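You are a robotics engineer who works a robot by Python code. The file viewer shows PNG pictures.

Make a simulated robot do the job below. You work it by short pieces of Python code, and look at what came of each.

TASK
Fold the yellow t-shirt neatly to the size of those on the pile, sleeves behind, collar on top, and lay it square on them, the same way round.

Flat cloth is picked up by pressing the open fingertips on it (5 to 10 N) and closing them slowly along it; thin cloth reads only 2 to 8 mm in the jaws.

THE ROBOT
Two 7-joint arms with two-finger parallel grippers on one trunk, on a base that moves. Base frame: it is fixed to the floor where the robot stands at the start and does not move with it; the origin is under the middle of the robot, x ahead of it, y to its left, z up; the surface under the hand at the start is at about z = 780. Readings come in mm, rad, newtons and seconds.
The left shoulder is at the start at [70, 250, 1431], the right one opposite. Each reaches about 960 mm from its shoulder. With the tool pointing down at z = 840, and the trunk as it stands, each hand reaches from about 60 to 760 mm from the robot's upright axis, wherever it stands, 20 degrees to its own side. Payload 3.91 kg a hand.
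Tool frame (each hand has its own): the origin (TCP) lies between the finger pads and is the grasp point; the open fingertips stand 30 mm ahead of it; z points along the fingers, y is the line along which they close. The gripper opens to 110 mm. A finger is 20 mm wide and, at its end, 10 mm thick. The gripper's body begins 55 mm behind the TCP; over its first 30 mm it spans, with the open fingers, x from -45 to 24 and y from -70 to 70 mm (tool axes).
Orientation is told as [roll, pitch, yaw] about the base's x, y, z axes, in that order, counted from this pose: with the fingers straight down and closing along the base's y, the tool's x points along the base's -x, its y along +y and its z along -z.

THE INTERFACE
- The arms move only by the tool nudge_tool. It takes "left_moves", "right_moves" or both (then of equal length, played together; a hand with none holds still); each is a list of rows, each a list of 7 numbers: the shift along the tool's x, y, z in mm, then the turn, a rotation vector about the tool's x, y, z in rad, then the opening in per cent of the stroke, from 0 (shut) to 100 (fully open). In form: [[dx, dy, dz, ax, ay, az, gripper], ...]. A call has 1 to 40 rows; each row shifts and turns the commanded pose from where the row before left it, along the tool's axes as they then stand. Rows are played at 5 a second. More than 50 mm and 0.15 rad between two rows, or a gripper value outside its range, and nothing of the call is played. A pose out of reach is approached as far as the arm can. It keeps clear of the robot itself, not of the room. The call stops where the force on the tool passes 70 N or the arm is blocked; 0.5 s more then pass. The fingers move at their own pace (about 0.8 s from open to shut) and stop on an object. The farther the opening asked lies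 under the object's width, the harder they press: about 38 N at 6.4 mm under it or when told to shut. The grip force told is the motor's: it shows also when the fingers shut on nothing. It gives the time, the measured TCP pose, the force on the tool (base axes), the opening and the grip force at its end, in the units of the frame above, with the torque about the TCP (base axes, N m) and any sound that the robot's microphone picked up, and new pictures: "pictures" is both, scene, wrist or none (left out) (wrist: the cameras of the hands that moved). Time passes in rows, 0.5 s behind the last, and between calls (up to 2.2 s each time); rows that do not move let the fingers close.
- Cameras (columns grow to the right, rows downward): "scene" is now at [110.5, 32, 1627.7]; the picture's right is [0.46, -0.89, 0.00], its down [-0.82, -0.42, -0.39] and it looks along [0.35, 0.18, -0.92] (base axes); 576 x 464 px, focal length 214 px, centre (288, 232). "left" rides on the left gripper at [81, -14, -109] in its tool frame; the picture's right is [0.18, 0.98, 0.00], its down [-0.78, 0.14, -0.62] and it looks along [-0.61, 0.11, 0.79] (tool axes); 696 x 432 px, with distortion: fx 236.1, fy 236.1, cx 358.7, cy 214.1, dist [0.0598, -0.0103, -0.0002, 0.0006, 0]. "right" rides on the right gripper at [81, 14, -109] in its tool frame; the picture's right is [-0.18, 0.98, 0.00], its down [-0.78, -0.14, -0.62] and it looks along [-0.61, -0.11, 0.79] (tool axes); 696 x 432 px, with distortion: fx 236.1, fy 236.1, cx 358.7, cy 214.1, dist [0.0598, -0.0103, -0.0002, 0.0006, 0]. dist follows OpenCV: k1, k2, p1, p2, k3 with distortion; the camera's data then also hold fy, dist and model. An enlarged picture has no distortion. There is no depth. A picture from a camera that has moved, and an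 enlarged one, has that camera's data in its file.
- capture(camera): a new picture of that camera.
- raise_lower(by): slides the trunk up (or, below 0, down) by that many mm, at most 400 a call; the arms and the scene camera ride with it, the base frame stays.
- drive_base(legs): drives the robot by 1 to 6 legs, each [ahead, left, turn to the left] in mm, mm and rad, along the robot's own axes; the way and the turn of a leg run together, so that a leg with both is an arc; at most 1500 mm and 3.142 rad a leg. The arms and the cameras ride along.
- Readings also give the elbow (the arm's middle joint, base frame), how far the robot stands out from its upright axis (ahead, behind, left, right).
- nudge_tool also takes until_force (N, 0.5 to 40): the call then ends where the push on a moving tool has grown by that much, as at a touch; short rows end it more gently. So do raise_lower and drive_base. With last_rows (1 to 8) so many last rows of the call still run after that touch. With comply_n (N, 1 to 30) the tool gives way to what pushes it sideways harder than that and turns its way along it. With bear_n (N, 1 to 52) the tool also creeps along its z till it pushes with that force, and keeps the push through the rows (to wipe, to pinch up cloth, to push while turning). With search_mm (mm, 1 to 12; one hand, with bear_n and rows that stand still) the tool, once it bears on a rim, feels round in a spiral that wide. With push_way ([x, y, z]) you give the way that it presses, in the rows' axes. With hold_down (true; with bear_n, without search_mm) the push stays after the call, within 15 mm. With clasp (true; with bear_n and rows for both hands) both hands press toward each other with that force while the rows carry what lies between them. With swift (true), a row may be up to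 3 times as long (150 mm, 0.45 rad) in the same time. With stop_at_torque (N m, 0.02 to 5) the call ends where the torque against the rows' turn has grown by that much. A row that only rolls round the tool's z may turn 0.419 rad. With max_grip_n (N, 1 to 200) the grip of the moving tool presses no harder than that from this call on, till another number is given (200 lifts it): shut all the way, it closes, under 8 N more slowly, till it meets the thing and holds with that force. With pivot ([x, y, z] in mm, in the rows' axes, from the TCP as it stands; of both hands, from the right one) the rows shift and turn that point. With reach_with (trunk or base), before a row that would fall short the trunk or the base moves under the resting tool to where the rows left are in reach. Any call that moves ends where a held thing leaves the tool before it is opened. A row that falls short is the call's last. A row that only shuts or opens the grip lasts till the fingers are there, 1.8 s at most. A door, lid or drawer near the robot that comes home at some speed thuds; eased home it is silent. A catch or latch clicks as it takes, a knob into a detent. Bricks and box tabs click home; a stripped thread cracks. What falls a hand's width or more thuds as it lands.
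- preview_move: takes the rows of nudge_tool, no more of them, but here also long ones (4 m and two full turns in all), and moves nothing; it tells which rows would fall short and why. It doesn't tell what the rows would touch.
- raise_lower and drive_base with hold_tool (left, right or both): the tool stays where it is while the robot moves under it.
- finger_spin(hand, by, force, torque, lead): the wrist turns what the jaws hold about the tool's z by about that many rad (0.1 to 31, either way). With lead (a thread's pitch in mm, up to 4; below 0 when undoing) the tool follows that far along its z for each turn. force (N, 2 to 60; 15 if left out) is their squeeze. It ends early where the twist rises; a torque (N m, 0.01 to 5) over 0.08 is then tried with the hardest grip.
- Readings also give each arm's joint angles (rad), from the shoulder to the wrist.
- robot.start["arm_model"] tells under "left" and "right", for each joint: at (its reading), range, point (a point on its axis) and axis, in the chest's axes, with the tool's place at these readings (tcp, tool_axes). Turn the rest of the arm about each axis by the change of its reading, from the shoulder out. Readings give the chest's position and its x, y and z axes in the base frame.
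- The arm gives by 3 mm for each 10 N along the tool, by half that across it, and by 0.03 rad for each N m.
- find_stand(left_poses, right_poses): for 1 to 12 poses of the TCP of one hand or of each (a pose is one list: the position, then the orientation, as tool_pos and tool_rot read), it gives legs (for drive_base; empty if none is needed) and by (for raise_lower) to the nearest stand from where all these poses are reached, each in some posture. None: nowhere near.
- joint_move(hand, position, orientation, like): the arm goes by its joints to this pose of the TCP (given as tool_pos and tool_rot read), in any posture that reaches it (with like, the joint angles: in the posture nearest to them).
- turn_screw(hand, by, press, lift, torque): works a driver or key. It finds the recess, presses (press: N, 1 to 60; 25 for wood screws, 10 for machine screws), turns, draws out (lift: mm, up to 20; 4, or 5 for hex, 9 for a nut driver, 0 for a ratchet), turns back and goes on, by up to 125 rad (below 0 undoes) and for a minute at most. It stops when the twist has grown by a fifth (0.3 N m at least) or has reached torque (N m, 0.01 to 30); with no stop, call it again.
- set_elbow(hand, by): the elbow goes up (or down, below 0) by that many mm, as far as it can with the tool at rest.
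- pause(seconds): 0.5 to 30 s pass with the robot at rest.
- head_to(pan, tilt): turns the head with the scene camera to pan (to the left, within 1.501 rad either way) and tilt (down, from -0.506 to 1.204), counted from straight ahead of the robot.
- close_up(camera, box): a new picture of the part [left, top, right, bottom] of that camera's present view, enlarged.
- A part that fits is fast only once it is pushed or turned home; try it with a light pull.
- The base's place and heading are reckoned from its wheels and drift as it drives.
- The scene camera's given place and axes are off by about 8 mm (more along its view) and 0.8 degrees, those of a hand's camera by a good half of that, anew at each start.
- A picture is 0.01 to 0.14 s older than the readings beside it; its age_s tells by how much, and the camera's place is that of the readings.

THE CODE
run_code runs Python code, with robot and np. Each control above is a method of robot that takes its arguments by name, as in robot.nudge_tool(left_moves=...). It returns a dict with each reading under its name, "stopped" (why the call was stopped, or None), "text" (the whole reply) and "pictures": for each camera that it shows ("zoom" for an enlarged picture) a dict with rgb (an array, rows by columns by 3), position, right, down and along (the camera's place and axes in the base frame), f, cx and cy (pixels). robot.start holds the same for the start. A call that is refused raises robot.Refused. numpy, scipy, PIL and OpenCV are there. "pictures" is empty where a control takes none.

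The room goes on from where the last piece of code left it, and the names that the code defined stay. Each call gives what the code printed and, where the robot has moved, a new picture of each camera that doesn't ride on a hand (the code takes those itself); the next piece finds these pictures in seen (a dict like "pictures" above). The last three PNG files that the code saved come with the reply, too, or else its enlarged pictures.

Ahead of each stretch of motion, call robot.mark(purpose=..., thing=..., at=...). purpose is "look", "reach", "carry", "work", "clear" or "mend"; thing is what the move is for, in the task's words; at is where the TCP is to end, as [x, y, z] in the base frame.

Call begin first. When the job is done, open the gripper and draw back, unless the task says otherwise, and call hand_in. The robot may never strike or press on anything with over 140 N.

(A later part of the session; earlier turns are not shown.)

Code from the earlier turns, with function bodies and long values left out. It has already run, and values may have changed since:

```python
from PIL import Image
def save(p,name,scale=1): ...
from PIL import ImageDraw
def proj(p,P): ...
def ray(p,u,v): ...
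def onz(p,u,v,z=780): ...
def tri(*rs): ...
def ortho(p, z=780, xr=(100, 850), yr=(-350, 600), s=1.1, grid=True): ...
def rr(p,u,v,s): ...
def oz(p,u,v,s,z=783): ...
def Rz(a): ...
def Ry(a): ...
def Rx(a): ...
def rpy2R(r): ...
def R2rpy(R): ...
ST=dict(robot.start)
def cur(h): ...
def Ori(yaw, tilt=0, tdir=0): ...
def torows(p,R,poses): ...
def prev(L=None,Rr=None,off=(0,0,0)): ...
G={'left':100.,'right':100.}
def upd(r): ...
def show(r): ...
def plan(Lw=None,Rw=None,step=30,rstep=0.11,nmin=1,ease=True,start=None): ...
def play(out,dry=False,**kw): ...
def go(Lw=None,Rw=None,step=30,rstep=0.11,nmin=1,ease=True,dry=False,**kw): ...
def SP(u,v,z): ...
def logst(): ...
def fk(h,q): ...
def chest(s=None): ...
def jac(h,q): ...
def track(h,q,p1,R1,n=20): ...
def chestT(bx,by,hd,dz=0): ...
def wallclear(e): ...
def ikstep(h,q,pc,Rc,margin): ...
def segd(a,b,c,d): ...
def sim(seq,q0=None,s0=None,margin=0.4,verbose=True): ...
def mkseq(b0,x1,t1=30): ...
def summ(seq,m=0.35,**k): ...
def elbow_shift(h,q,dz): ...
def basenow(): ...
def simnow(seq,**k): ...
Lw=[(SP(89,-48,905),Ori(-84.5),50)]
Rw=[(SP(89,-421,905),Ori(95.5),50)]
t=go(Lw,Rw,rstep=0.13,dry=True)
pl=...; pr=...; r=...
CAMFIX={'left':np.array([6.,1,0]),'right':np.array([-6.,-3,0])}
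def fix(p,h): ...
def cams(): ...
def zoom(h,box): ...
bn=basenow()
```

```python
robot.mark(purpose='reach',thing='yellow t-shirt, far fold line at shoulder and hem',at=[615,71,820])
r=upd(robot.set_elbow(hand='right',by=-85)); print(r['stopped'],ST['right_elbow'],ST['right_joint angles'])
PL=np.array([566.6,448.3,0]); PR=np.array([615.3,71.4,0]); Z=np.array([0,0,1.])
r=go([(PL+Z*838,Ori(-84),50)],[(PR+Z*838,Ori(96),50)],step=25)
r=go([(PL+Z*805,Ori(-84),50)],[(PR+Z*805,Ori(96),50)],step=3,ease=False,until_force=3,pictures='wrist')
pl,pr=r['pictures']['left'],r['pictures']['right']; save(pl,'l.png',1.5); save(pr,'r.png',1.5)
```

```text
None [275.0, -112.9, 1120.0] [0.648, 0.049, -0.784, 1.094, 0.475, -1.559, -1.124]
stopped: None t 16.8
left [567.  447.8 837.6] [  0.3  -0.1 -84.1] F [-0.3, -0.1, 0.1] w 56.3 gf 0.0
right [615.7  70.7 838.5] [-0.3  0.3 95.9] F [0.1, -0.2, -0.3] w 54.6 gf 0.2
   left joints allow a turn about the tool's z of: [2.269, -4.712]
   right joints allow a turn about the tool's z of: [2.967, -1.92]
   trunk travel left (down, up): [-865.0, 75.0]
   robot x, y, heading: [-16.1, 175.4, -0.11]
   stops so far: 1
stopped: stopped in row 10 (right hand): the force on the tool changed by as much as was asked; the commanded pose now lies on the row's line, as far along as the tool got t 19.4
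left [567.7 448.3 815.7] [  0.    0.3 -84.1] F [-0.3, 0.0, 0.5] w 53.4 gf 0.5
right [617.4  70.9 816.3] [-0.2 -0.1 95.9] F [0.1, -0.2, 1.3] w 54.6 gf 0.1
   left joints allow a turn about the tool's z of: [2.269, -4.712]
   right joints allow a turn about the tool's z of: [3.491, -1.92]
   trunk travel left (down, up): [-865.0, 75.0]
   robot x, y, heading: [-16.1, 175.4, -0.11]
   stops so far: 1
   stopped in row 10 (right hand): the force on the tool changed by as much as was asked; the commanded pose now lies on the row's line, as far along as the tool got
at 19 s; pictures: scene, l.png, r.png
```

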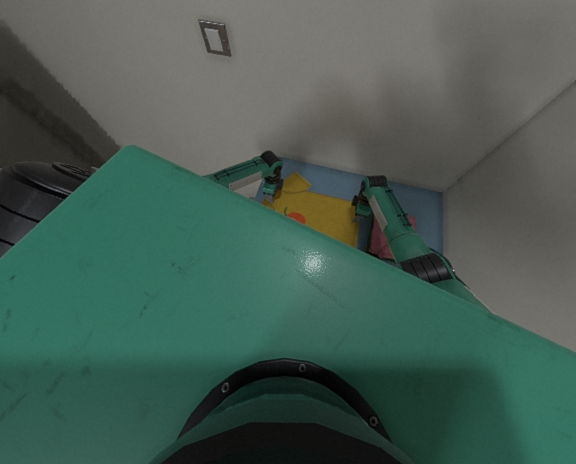

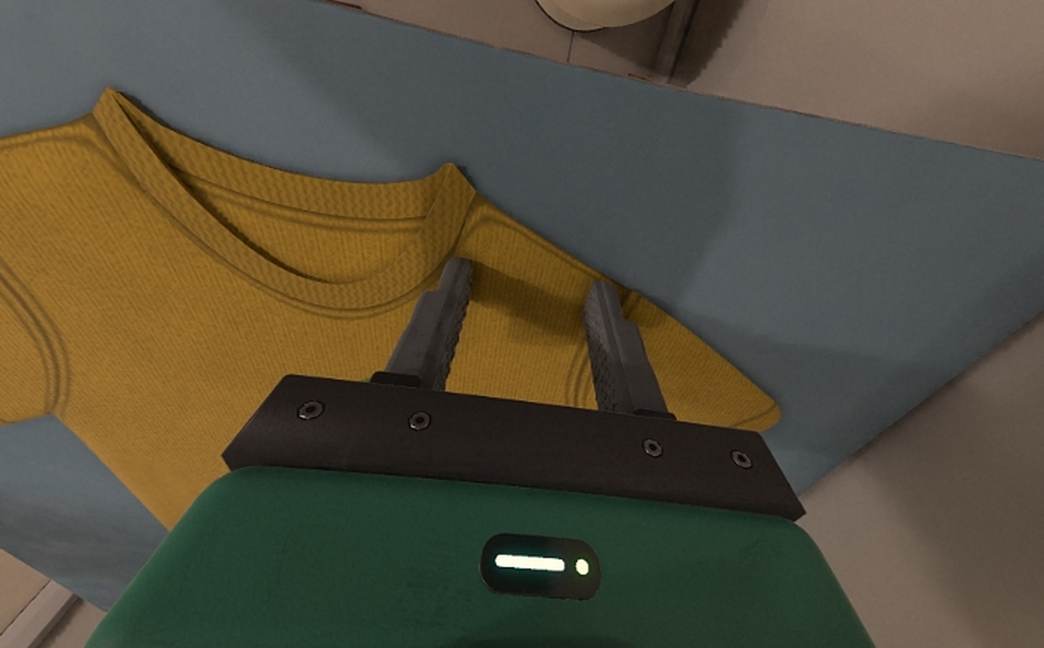

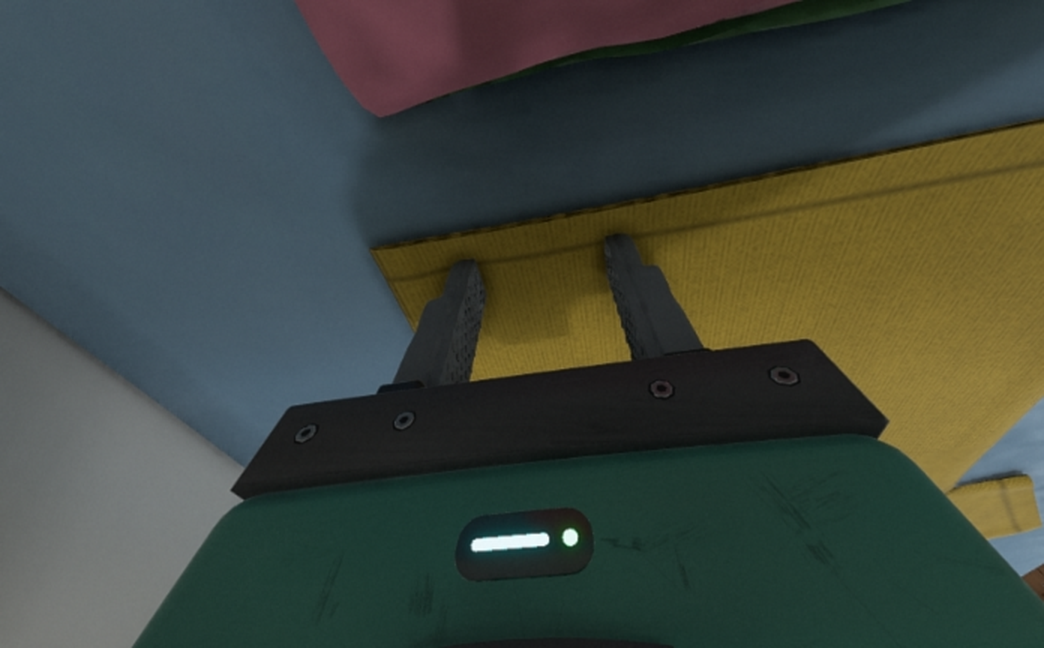

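```python
def pinch(hands,g0=None,n=7,dg=4.0,wait=3,**kw):
    a={}
    g0=g0 or max(G[h] for h in hands)
    gs=[g0]*wait+list(np.arange(g0-dg,dg*0.9,-dg))+[0,0,0]
    for h in hands: a[h+'_moves']=[[0,0,0,0,0,0,float(g)] for g in gs]
    r=upd(robot.nudge_tool(**a,bear_n=n,**kw))
    for h in hands: G[h]=0.
    show(r); return r
robot.mark(purpose='work',thing='pinch up the yellow t-shirt on its far fold line',at=[617,71,815])
r=pinch(['left','right'],pictures='wrist'); logst()
pl,pr=r['pictures']['left'],r['pictures']['right']; save(pl,'l.png',1.5); 
save(zoom('right',[260,100,460,240]),'r.png',1.4); save(zoom('left',[260,100,460,240]),'l2.png',1.4)
```

```text
stopped: None t 23.7
left [568.3 447.8 814.1] [ -0.2   0.1 -84.2] F [-0.2, -0.7, 6.9] w 3.7 gf 38.6
right [617.   71.9 815.8] [-0.2  0.1 96.3] F [-0.3, 0.6, 7.1] w 4.1 gf 37.3
   left joints allow a turn about the tool's z of: [2.269, -4.712]
   right joints allow a turn about the tool's z of: [3.491, -1.92]
   trunk travel left (down, up): [-865.0, 75.0]
   robot x, y, heading: [-16.0, 175.4, -0.11]
   stops so far: 1
at 24 s; pictures: scene, l.png, r.png, l2.png
```

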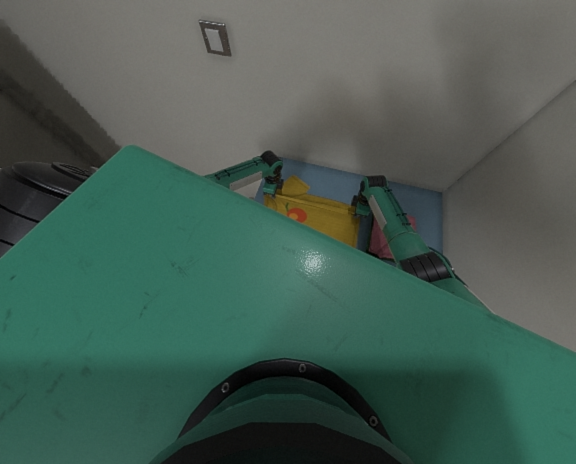

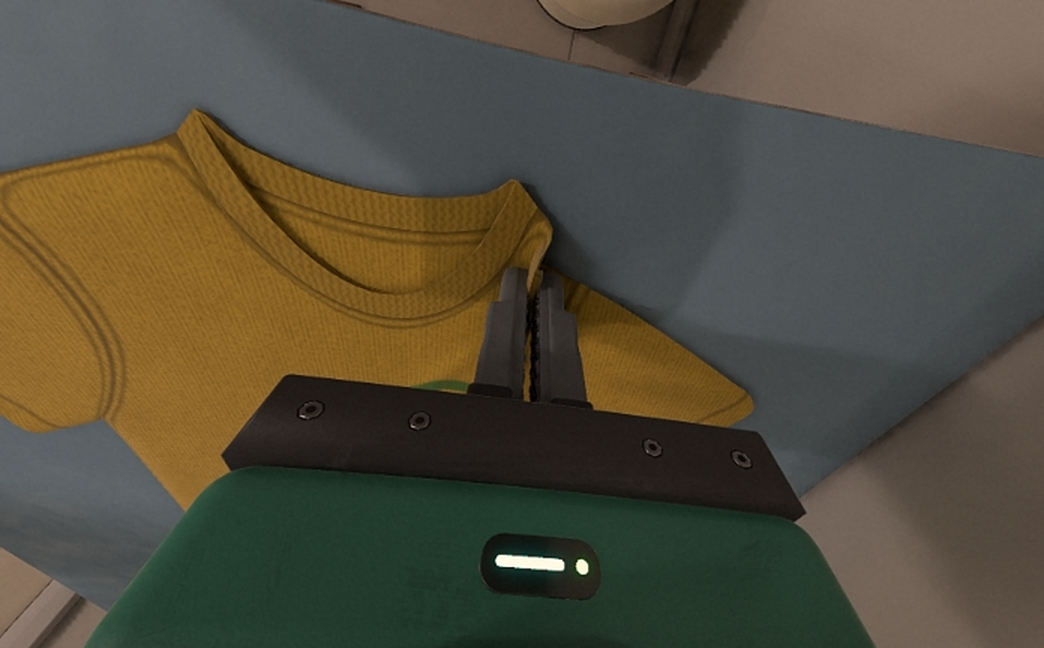

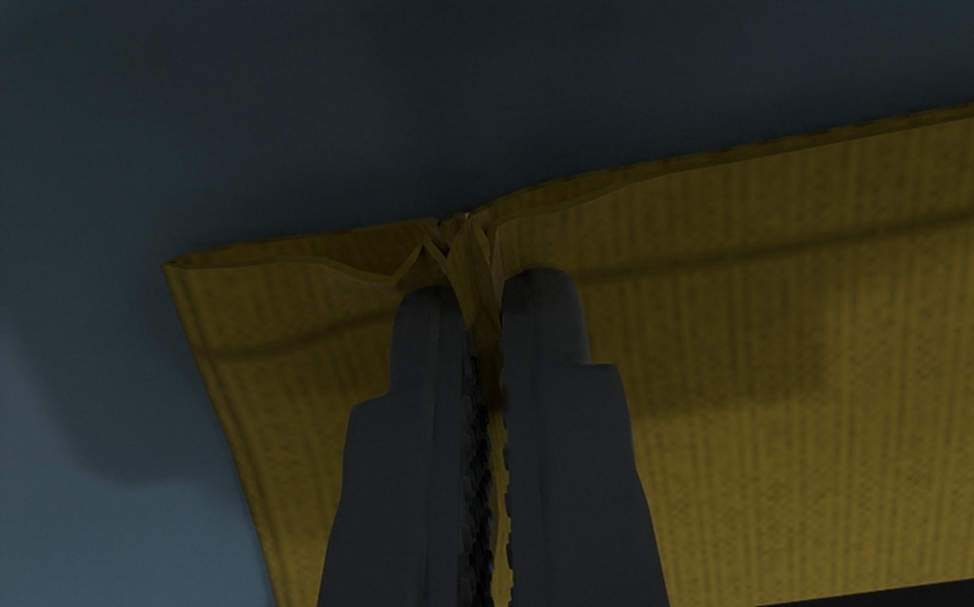

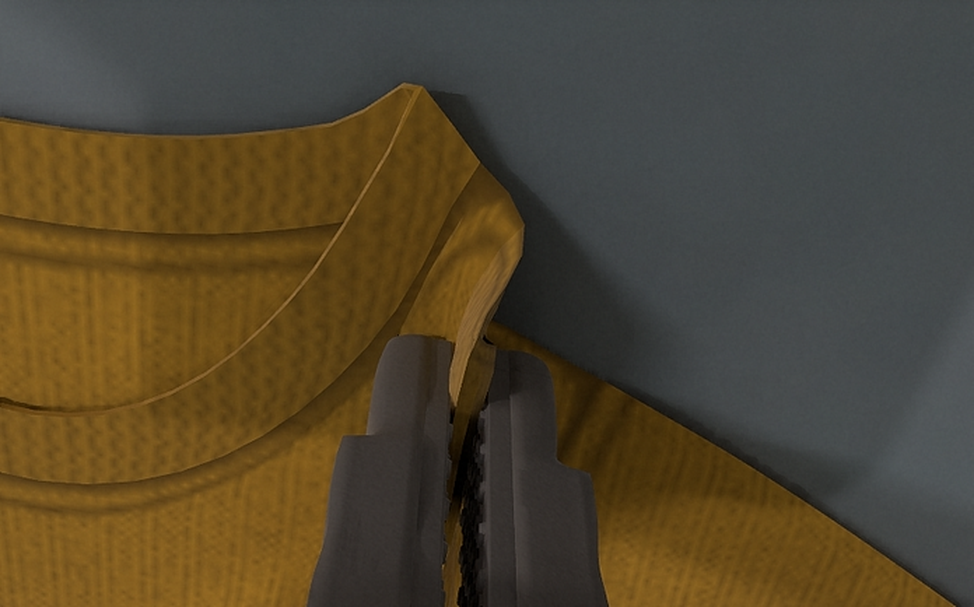

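```python
def TP(tip,R,g): return (np.array(tip,float)-30*R[:,2],R,g)
def tipnow(h): p,R=cur(h); return p+30*R[:,2]
print(tipnow('left'),tipnow('right'),np.linalg.norm(tipnow('left')-tipnow('right')))
def pair(x,z,phi,tilt,yc=247,D=381,g=0):
    t=np.array([np.cos(np.radians(phi)),np.sin(np.radians(phi)),0]); c=np.array([x,yc,z])
    return TP(c+t*D/2,Ori(phi-180,tilt,phi-90),g),TP(c-t*D/2,Ori(phi,tilt,phi-90),g)
W=[pair(594,815,97.2,0,yc=260,D=380),pair(612,900,96,8,yc=257)]
robot.mark(purpose='work',thing='lift the yellow t-shirt by its fold line to turn it over',at=[690,57,1190])
r=go([w[0] for w in W],[w[1] for w in W],step=20,pictures='wrist'); logst()
pl,pr=r['pictures']['left'],r['pictures']['right']; save(pl,'l.png',1.5); save(pr,'r.png',1.5)
save(zoom('right',[260,60,460,220]),'r2.png',1.4)
```

```text
[568.175 447.848 784.1  ] [617.126  71.853 785.8  ] 379.17112386741326
stopped: None t 26.3
left [586.7 446.1 926.6] [  7.8   0.2 -83.6] F [-0.1, -0.8, -0.2] w 3.7 gf 38.1
right [627.4  66.5 926.7] [-7.6 -0.1 95.7] F [0.1, 0.7, -0.4] w 3.9 gf 38.5
   left joints allow a turn about the tool's z of: [2.443, -4.189]
   right joints allow a turn about the tool's z of: [2.094, -2.094]
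   trunk travel left (down, up): [-865.0, 75.0]
   robot x, y, heading: [-16.1, 175.4, -0.11]
   stops so far: 1
at 27 s; pictures: scene, l.png, r.png, r2.png
```

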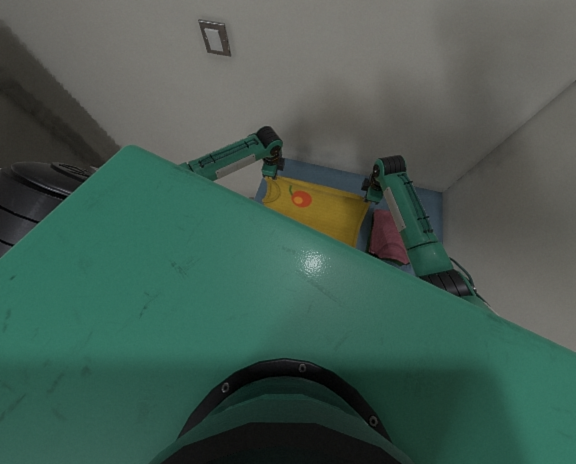

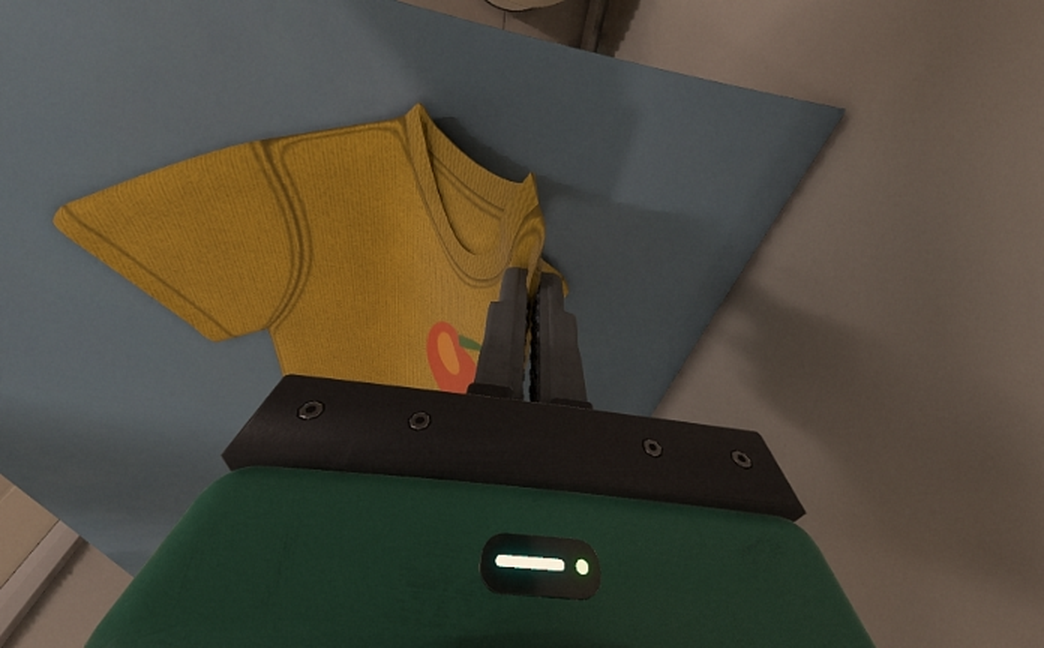

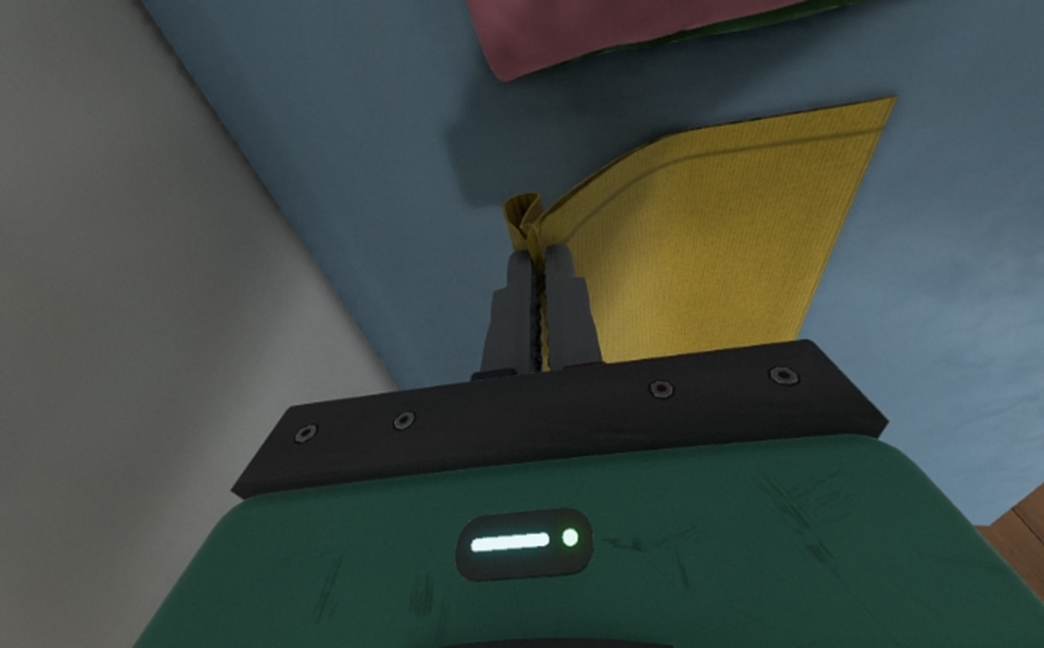

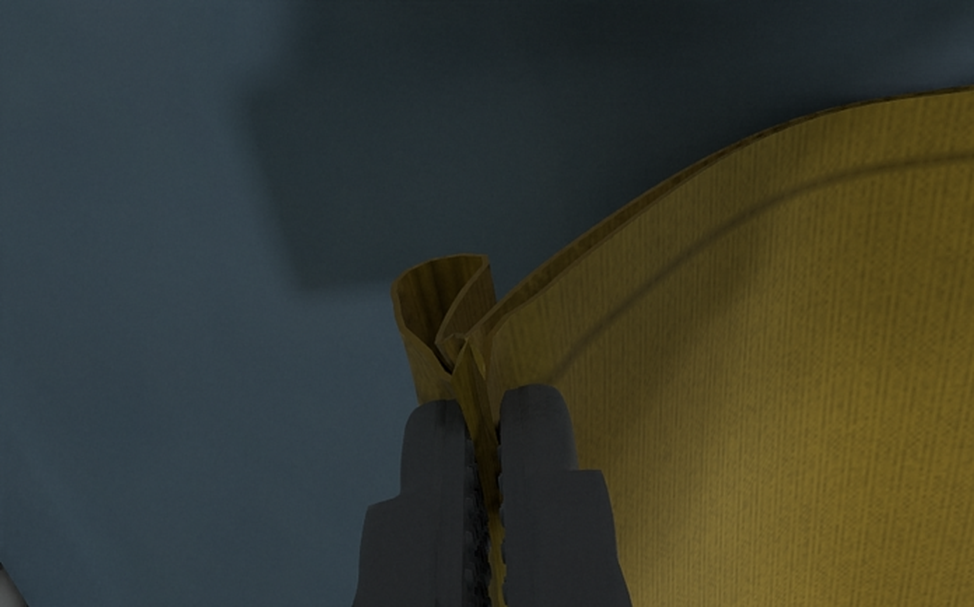

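```python
W=[pair(655,1020,93,20,yc=252),pair(708,1132,90,30,yc=249)]
bn=basenow(); simnow([('up%d'%i,bn,w[0][:2],w[1][:2]) for i,w in enumerate(W)])
t=go([w[0] for w in W],[w[1] for w in W],step=22,dry=True)
if 'every row' in t:
    r=go([w[0] for w in W],[w[1] for w in W],step=22,pictures='wrist'); logst()
    print(ST['right_elbow'],wallclear(ST['right_elbow']))
    pl,pr=r['pictures']['left'],r['pictures']['right']; save(pl,'l.png',1.5); save(pr,'r.png',1.5)
    save(zoom('scene',[220,90,430,270]),'z.png',1.5)
```

```text
up0       wall   135 arms  381 err   0   0 eR [ 292. -144. 1139.] eL [ 273.  654. 1176.]
      qL [ 0.52  0.73 -0.61  1.72  0.66 -1.48 -0.86] qR [ 0.71  0.11 -0.75  1.39  0.37 -1.56 -1.02]
up1       wall   131 arms  381 err   0   0 eR [ 325. -144. 1174.] eL [ 314.  648. 1207.]
      qL [ 0.69  0.73 -0.58  1.73  0.66 -1.5  -0.94] qR [ 0.83  0.1  -0.71  1.46  0.32 -1.6  -0.98]
14 rows: every row is in reach
stopped: None t 29.7
left [ 691.6  439.6 1158.2] [ 30.4   0.  -89.9] F [-0.5, 0.2, -0.6] w 3.7 gf 38.0
right [ 692.8   58.7 1158.3] [-30.1  -0.1  90.4] F [0.0, 0.2, -0.3] w 3.9 gf 37.9
   left joints allow a turn about the tool's z of: [2.269, -4.189]
   right joints allow a turn about the tool's z of: [1.92, -2.618]
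   trunk travel left (down, up): [-865.0, 75.0]
   robot x, y, heading: [-16.1, 175.4, -0.11]
   stops so far: 1
[324.0, -149.1, 1172.9] 125.95
at 31 s; pictures: scene, l.png, r.png, z.png
```

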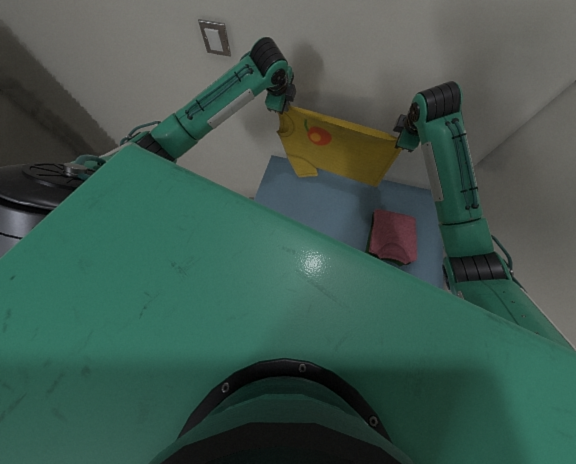

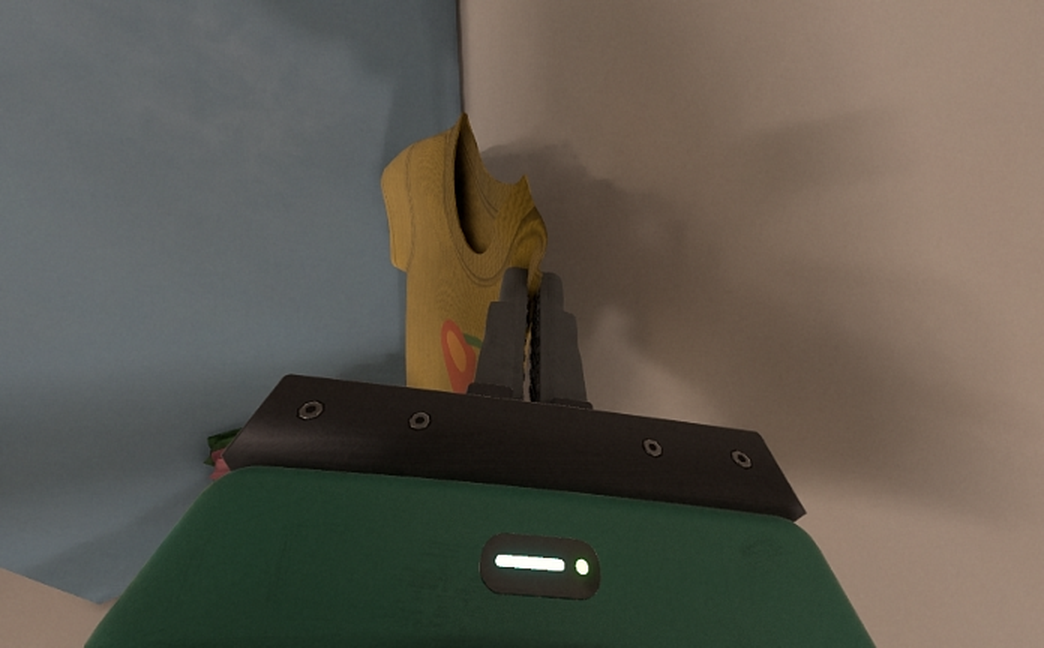

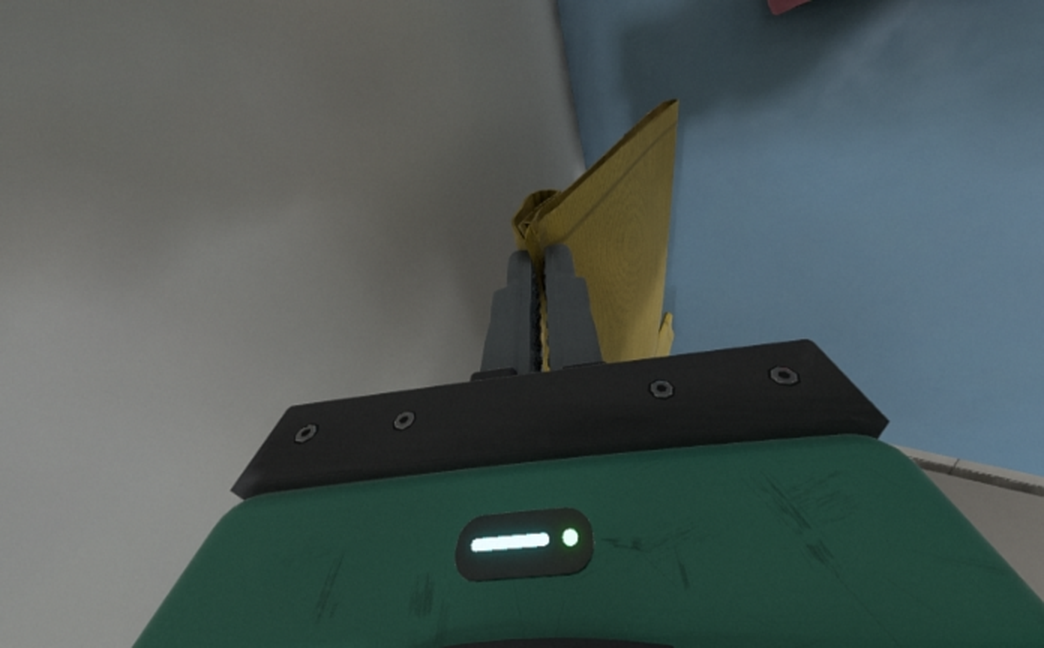

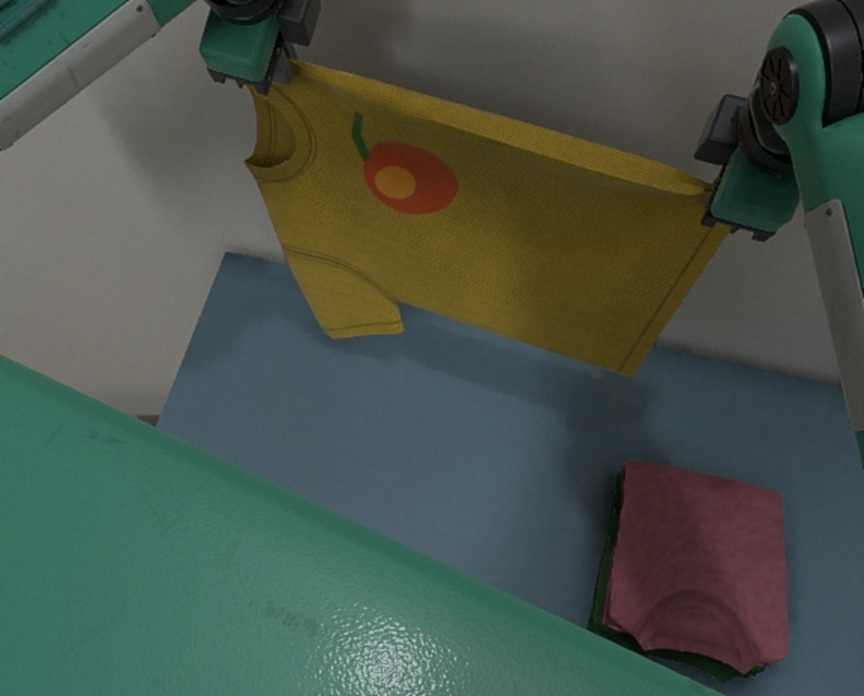

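```python
zs=zoom('scene',[220,90,430,270]); plf=fix(pl,'left')
print('sleeve tip',tri(rr(zs,333,338,1.5),rr(plf,383,176,1.5)),'hem corner',tri(rr(zs,632,376,1.5),rr(fix(pr,'right'),678,100,1.5)))
path=[(688,315,30),(638,272,30),(572,222,32),(497,160,35),(432,98,40),(390,48,44),(366,17,45)]
W=[pair(x,784+h,90,tl,yc=250) for x,h,tl in path]
simnow([('lay%d'%i,bn,w[0][:2],w[1][:2]) for i,w in enumerate(W)])
t=go([w[0] for w in W],[w[1] for w in W],step=18,dry=True)
```

```text
sleeve tip (array([708.776, 374.473, 798.787]), [1.6, 1.6]) hem corner (array([709.547,  44.216, 891.165]), [2.3, 2.3])
lay0      wall   124 arms  381 err   0   0 eR [ 306. -153. 1155.] eL [ 293.  659. 1197.]
      qL [ 0.61  0.76 -0.59  1.77  0.63 -1.44 -0.9 ] qR [ 0.77  0.13 -0.74  1.51  0.3  -1.57 -0.94]
lay1      wall   113 arms  381 err   0   0 eR [ 264. -169. 1122.] eL [ 251.  679. 1185.]
      qL [ 0.46  0.81 -0.59  1.88  0.58 -1.38 -0.82] qR [ 0.64  0.18 -0.78  1.64  0.25 -1.56 -0.89]
lay2      wall    97 arms  381 err   0   0 eR [ 203. -191. 1089.] eL [ 194.  702. 1178.]
      qL [ 0.25  0.87 -0.6   2.01  0.44 -1.27 -0.7 ] qR [ 0.47  0.26 -0.83  1.79  0.15 -1.5  -0.81]
lay3      wall    83 arms  381 err   0   0 eR [ 127. -214. 1066.] eL [ 129.  717. 1174.]
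      qL [-0.    0.9  -0.62  2.08  0.18 -1.12 -0.54] qR [ 0.28  0.34 -0.91  1.89 -0.02 -1.37 -0.71]
lay4      wall    77 arms  381 err   0   0 eR [  57. -228. 1058.] eL [  64.  711. 1163.]
      qL [-0.24  0.85 -0.63  2.04 -0.17 -0.95 -0.37] qR [ 0.1   0.4  -0.98  1.89 -0.27 -1.19 -0.56]
lay5      wall    77 arms  381 err   0   0 eR [  13. -228. 1057.] eL [  15.  691. 1149.]
      qL [-0.38  0.76 -0.61  1.94 -0.47 -0.81 -0.23] qR [-0.02  0.42 -1.02  1.8  -0.49 -1.04 -0.41]
lay6      wall    82 arms  381 err   0   0 eR [  -6. -224. 1056.] eL [  -8.  676. 1141.]
      qL [-0.43  0.71 -0.6   1.86 -0.61 -0.74 -0.15] qR [-0.07  0.41 -1.03  1.74 -0.6  -0.97 -0.32]
30 rows: every row is in reach
at 32 s; pictures: scene, 050_zoom.png
```

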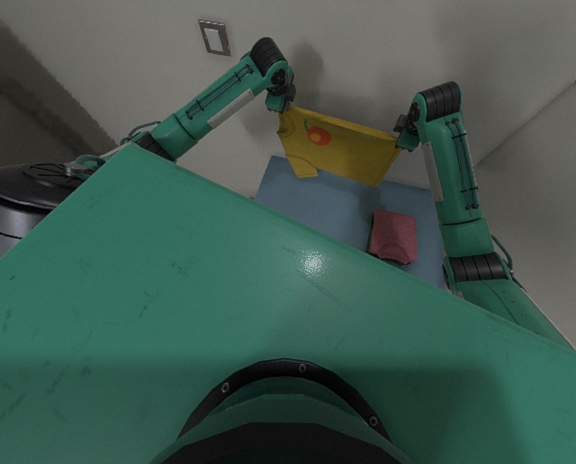

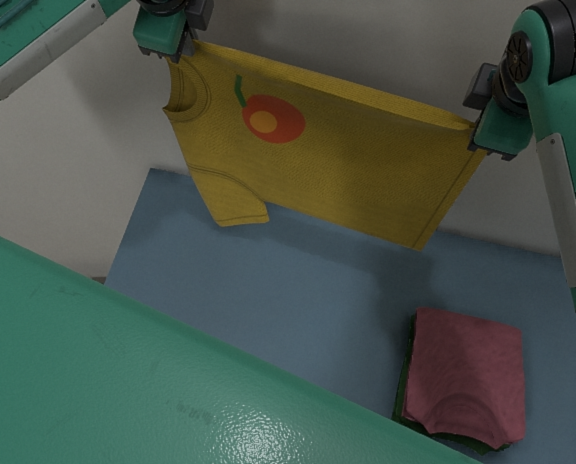

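```python
robot.mark(purpose='work',thing='lay the yellow t-shirt on its front with the first side folded in',at=list(W[-1][1][0]))
r=go([w[0] for w in W],[w[1] for w in W],step=18,pictures='wrist'); logst()
pl,pr=fix(r['pictures']['left'],'left'),fix(r['pictures']['right'],'right'); save(pl,'l.png',1.5); save(pr,'r.png',1.5)
zs=zoom('scene',[240,140,400,280]); save(zs,'z.png',1.5)
```

```text
stopped: None t 39.1
left [344.5 441.7 822.9] [ 44.6   0.2 -90.3] F [-0.1, 0.3, -0.3] w 3.6 gf 38.0
right [344.6  60.1 821.6] [-45.1   0.2  90.1] F [0.2, 0.2, -0.2] w 3.9 gf 38.3
   left joints allow a turn about the tool's z of: [3.84, -3.142]
   right joints allow a turn about the tool's z of: [2.269, -3.84]
   trunk travel left (down, up): [-865.0, 75.0]
   robot x, y, heading: [-16.1, 175.4, -0.11]
   stops so far: 1
at 40 s; pictures: scene, l.png, r.png, z.png
```

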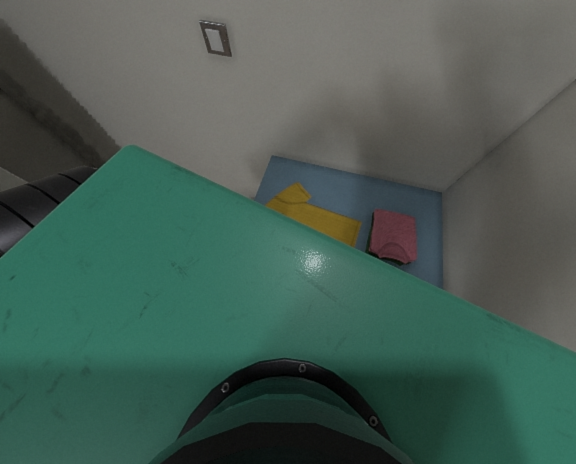

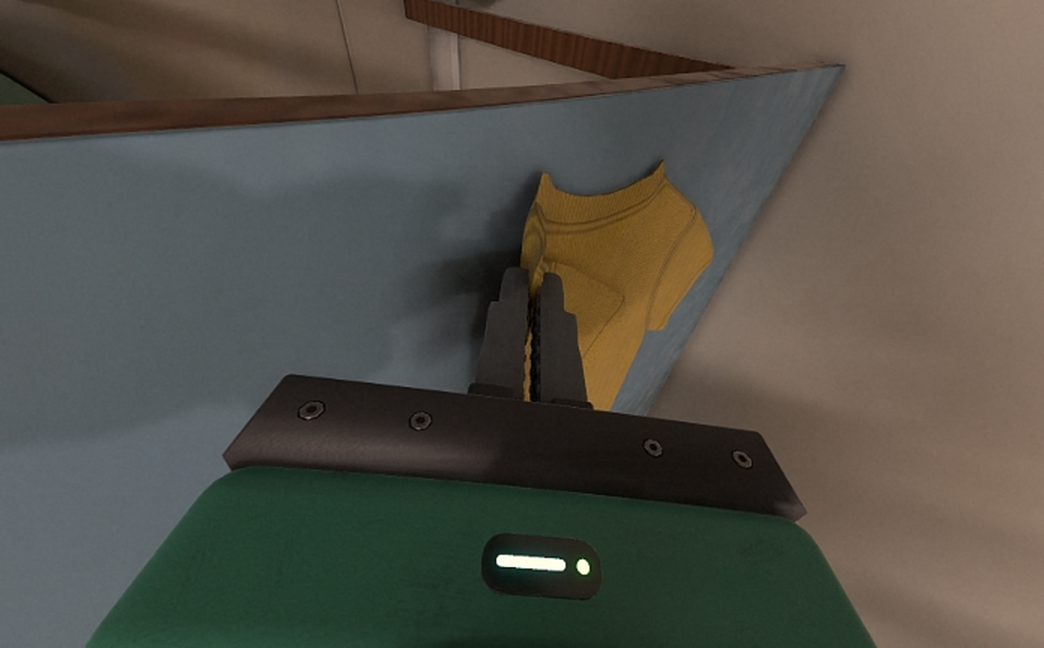

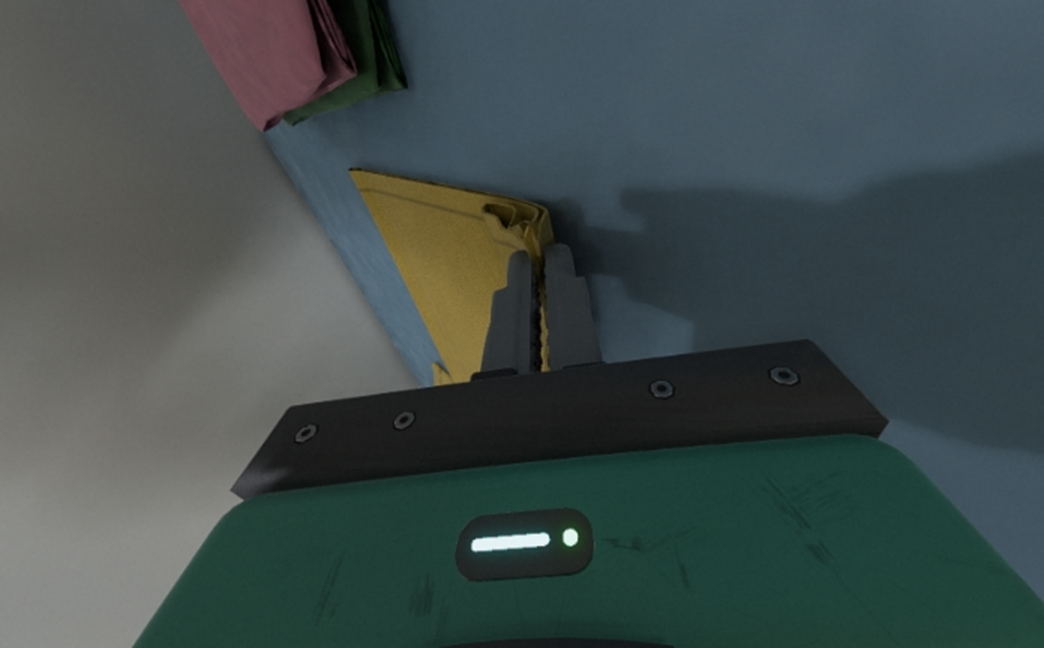

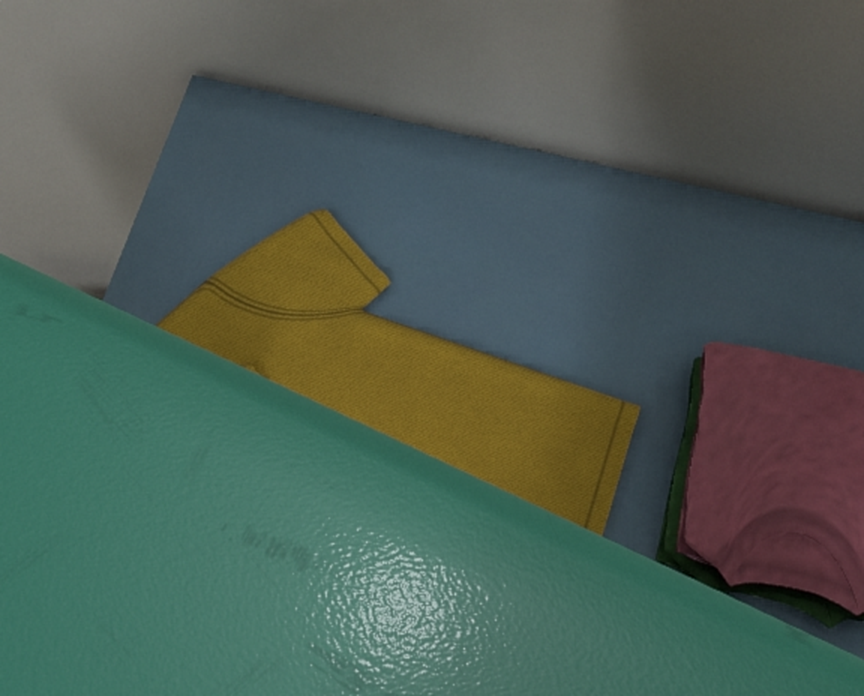

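```python
robot.mark(purpose='clear',thing='let go of the first fold of the yellow t-shirt',at=[330,60,860])
W=[pair(364,784+19,90,45,yc=250.5,g=18)]
r=go([w[0] for w in W],[w[1] for w in W],nmin=3,ease=False)
W=[pair(338,784+26,90,45,yc=250.5,g=18),pair(335,784+70,90,35,yc=250.5,g=22),pair(470,784+165,90,0,yc=245,D=360,g=36)]
simnow([('up%d'%i,bn,w[0][:2],w[1][:2]) for i,w in enumerate(W)])
robot.mark(purpose='reach',thing='second side of the yellow t-shirt, sleeve and hem corner',at=[600,55,820])
r=go([w[0] for w in W],[w[1] for w in W],step=22,pictures='wrist'); logst()
pl,pr=fix(r['pictures']['left'],'left'),fix(r['pictures']['right'],'right'); save(pr,'r.png',1.5)
ortho(pl,z=788,xr=(300,750),yr=(150,530),s=2).save('lo.png'); ortho(pr,z=788,xr=(300,750),yr=(-30,350),s=2).save('ro.png')
```

```text
stopped: None t 41.5
left [343.4 442.1 824.3] [ 45.1  -0.2 -89.8] F [-0.4, 1.4, -0.3] w 19.6 gf 0.0
right [343.1  60.7 823.7] [-44.9   0.3  89.6] F [0.2, -0.4, -0.3] w 19.9 gf 0.0
   left joints allow a turn about the tool's z of: [3.84, -3.142]
   right joints allow a turn about the tool's z of: [2.269, -3.84]
   trunk travel left (down, up): [-865.0, 75.0]
   robot x, y, heading: [-16.0, 175.4, -0.11]
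   stops so far: 1
up0       wall    85 arms  380 err   0   0 eR [ -29. -229. 1061.] eL [ -28.  682. 1153.]
      qL [-0.51  0.71 -0.58  1.91 -0.67 -0.75 -0.12] qR [-0.13  0.43 -1.03  1.8  -0.65 -0.99 -0.32]
up1       wall    74 arms  381 err   0   0 eR [ -10. -238. 1062.] eL [  10.  718. 1180.]
      qL [-0.44  0.86 -0.62  2.1  -0.29 -0.94 -0.3 ] qR [-0.08  0.45 -1.01  1.97 -0.35 -1.21 -0.52]
up2       wall    76 arms  360 err   0   0 eR [ 218. -198. 1100.] eL [ 202.  681. 1159.]
      qL [ 0.27  0.8  -0.62  1.93  0.8  -1.64 -0.77] qR [ 0.52  0.28 -0.91  1.7   0.59 -1.8  -0.73]
stopped: None t 45.2
left [469.2 424.  980. ] [  0.3   0.  -90. ] F [-0.1, 0.1, -0.2] w 40.6 gf 0.0
right [469.4  64.  979.7] [-0.2 -0.2 90.2] F [0.2, -0.1, -0.3] w 37.9 gf 0.1
   left joints allow a turn about the tool's z of: [2.443, -4.014]
   right joints allow a turn about the tool's z of: [1.745, -2.618]
   trunk travel left (down, up): [-865.0, 75.0]
   robot x, y, heading: [-16.0, 175.4, -0.11]
   stops so far: 1
at 45 s; pictures: scene, r.png, lo.png, ro.png
```

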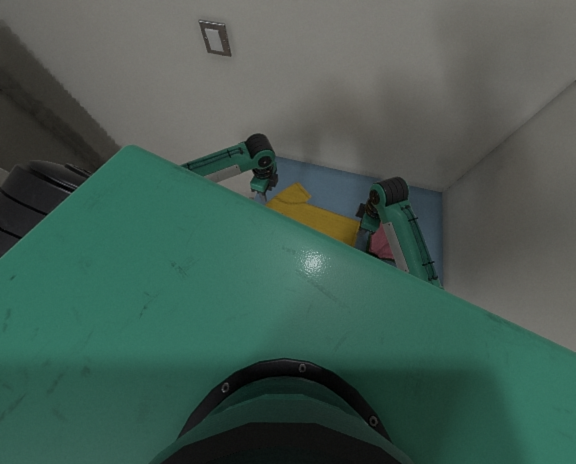

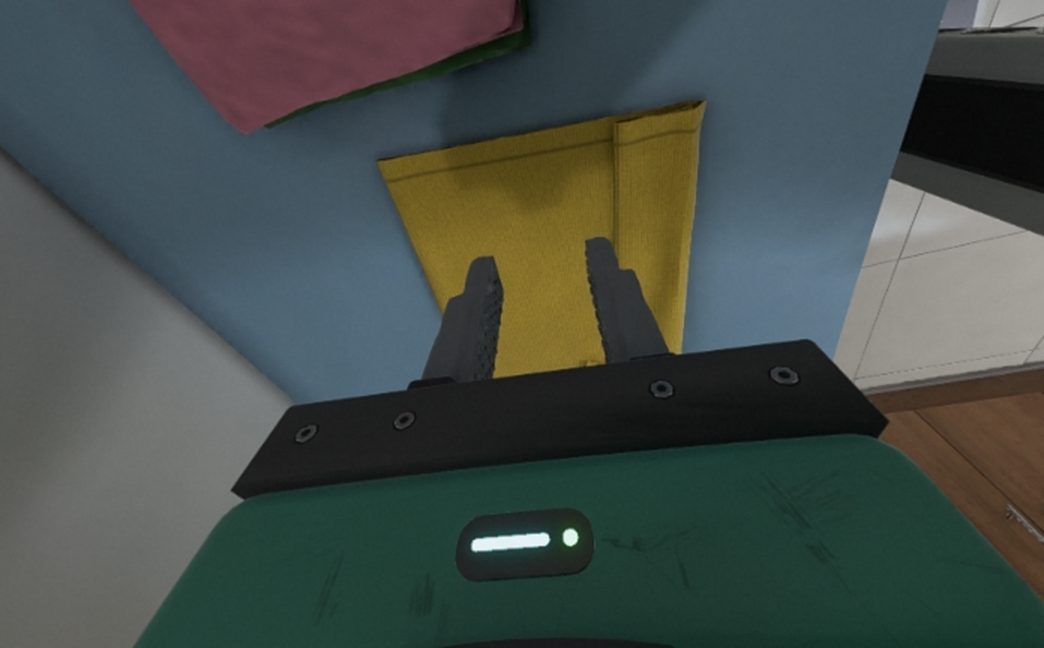

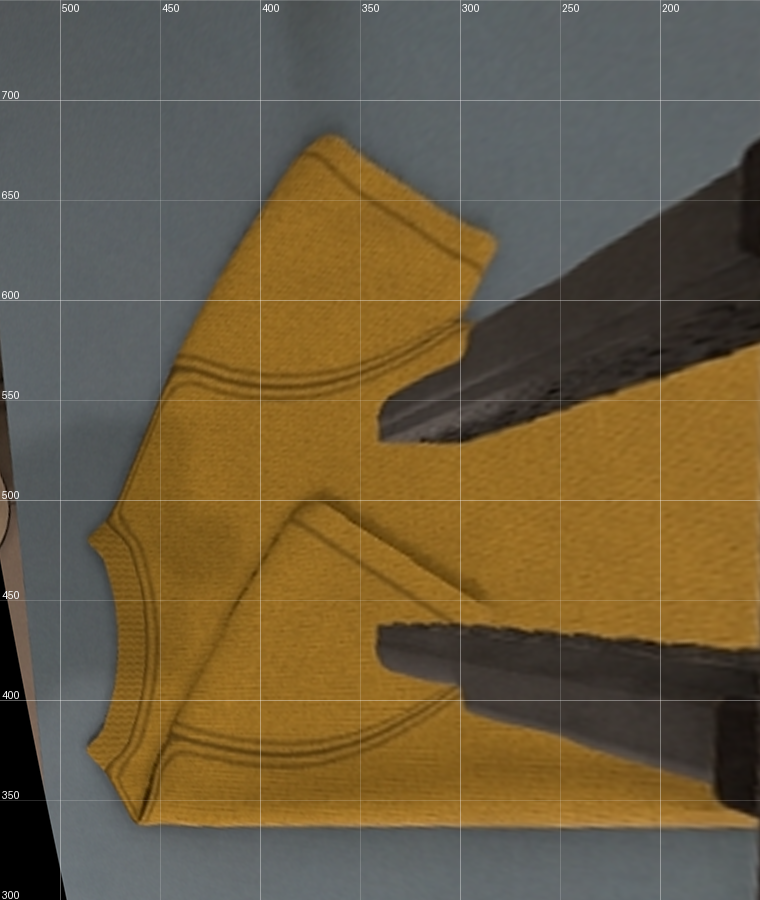

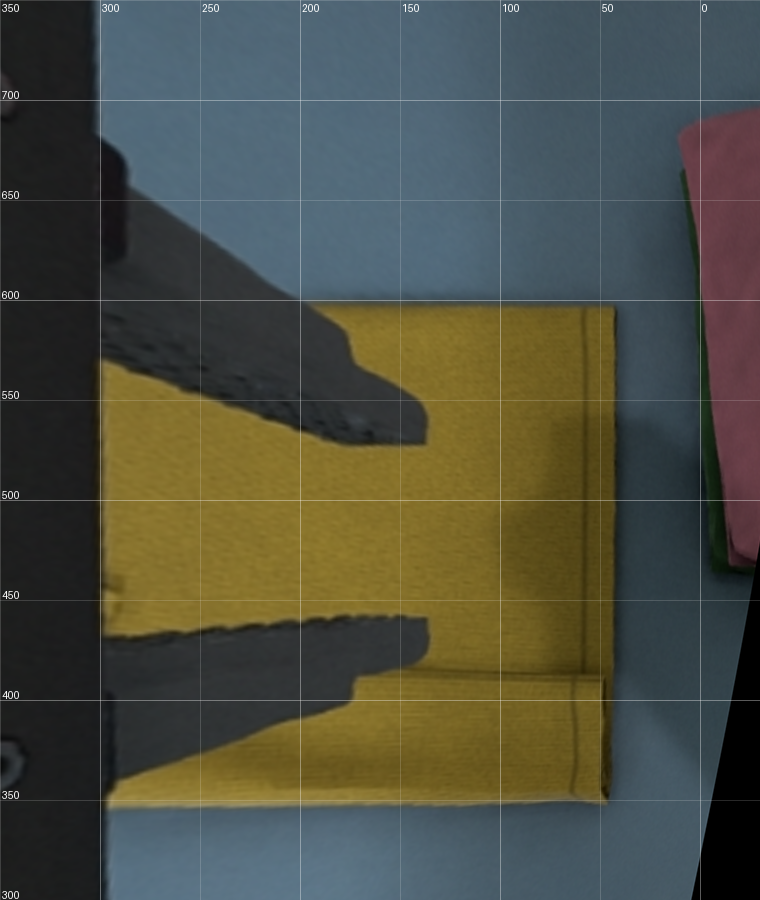

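```python
gl=29.
PL=np.array([682-7-16,364,0.]); PR=np.array([597-6-16,64,0.])
Lw=[TP(PL+[-25,8,850],Ori(-90),gl),TP(PL+Z*803,Ori(-90),gl)]; Rw=[TP(PR+[-15,0,850],Ori(90),gl),TP(PR+Z*803,Ori(90),gl)]
simnow([('p%d'%i,bn,a[:2],b[:2]) for i,(a,b) in enumerate(zip(Lw,Rw))])
t=go(Lw,Rw,step=25,dry=True)
if 'every row' in t:
    r=go(Lw,Rw,step=25,pictures='wrist'); logst()
    pl,pr=fix(r['pictures']['left'],'left'),fix(r['pictures']['right'],'right')
    def tipmarks(im,h,xr,yr,s):
        d=ImageDraw.Draw(im); p,R=cur(h); w=ST[h+'_gripper_width']/2
        for sg in(-1,1):
            q=[p+30*R[:,2]+R[:,0]*a+R[:,1]*sg*b for a,b in[(-10,w),(10,w),(10,w+10),(-10,w+10),(-10,w)]]
            d.line([((yr[1]-x[1])*s,(xr[1]-x[0])*s) for x in q],fill=(255,0,0))
        return im
    def oview(p,h,z=788,rad=90,s=3.2):
        c=tipnow(h); xr=(c[0]-rad,c[0]+rad); yr=(c[1]-rad,c[1]+rad)
        return tipmarks(ortho(p,z=z,xr=xr,yr=yr,s=s),h,xr,yr,s)
    def side(*ims):
        im=Image.new('RGB',(sum(i.width for i in ims),max(i.height for i in ims))); x=0
        for i in ims: im.paste(i,(x,0)); x+=i.width
        return im
    side(oview(pl,'left'),oview(pr,'right')).save('o.png')
```

```text
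p0        wall    95 arms  317 err   0   0 eR [ 262. -152. 1116.] eL [ 312.  545. 1133.]
      qL [ 0.59  0.43 -0.74  1.17  0.69 -1.44 -1.04] qR [ 0.63  0.15 -0.96  1.18  0.59 -1.49 -0.91]
p1        wall   132 arms  312 err   0   0 eR [ 271. -126. 1118.] eL [ 334.  502. 1135.]
      qL [ 0.65  0.33 -0.76  0.9   0.68 -1.3  -1.13] qR [ 0.65  0.08 -0.97  0.96  0.58 -1.36 -0.98]
13 rows: every row is in reach
stopped: None t 48.3
left [658.2 364.2 832.5] [  0.   0. -90.] F [-0.1, -0.1, 0.1] w 31.6 gf 0.1
right [575.   63.8 833. ] [ 0.2 -0.1 90.2] F [0.1, -0.1, -0.3] w 32.0 gf 0.0
   left joints allow a turn about the tool's z of: [1.92, -4.712]
   right joints allow a turn about the tool's z of: [2.094, -2.094]
   trunk travel left (down, up): [-865.0, 75.0]
   robot x, y, heading: [-16.0, 175.4, -0.11]
   stops so far: 1
at 48 s; pictures: scene, o.png
```

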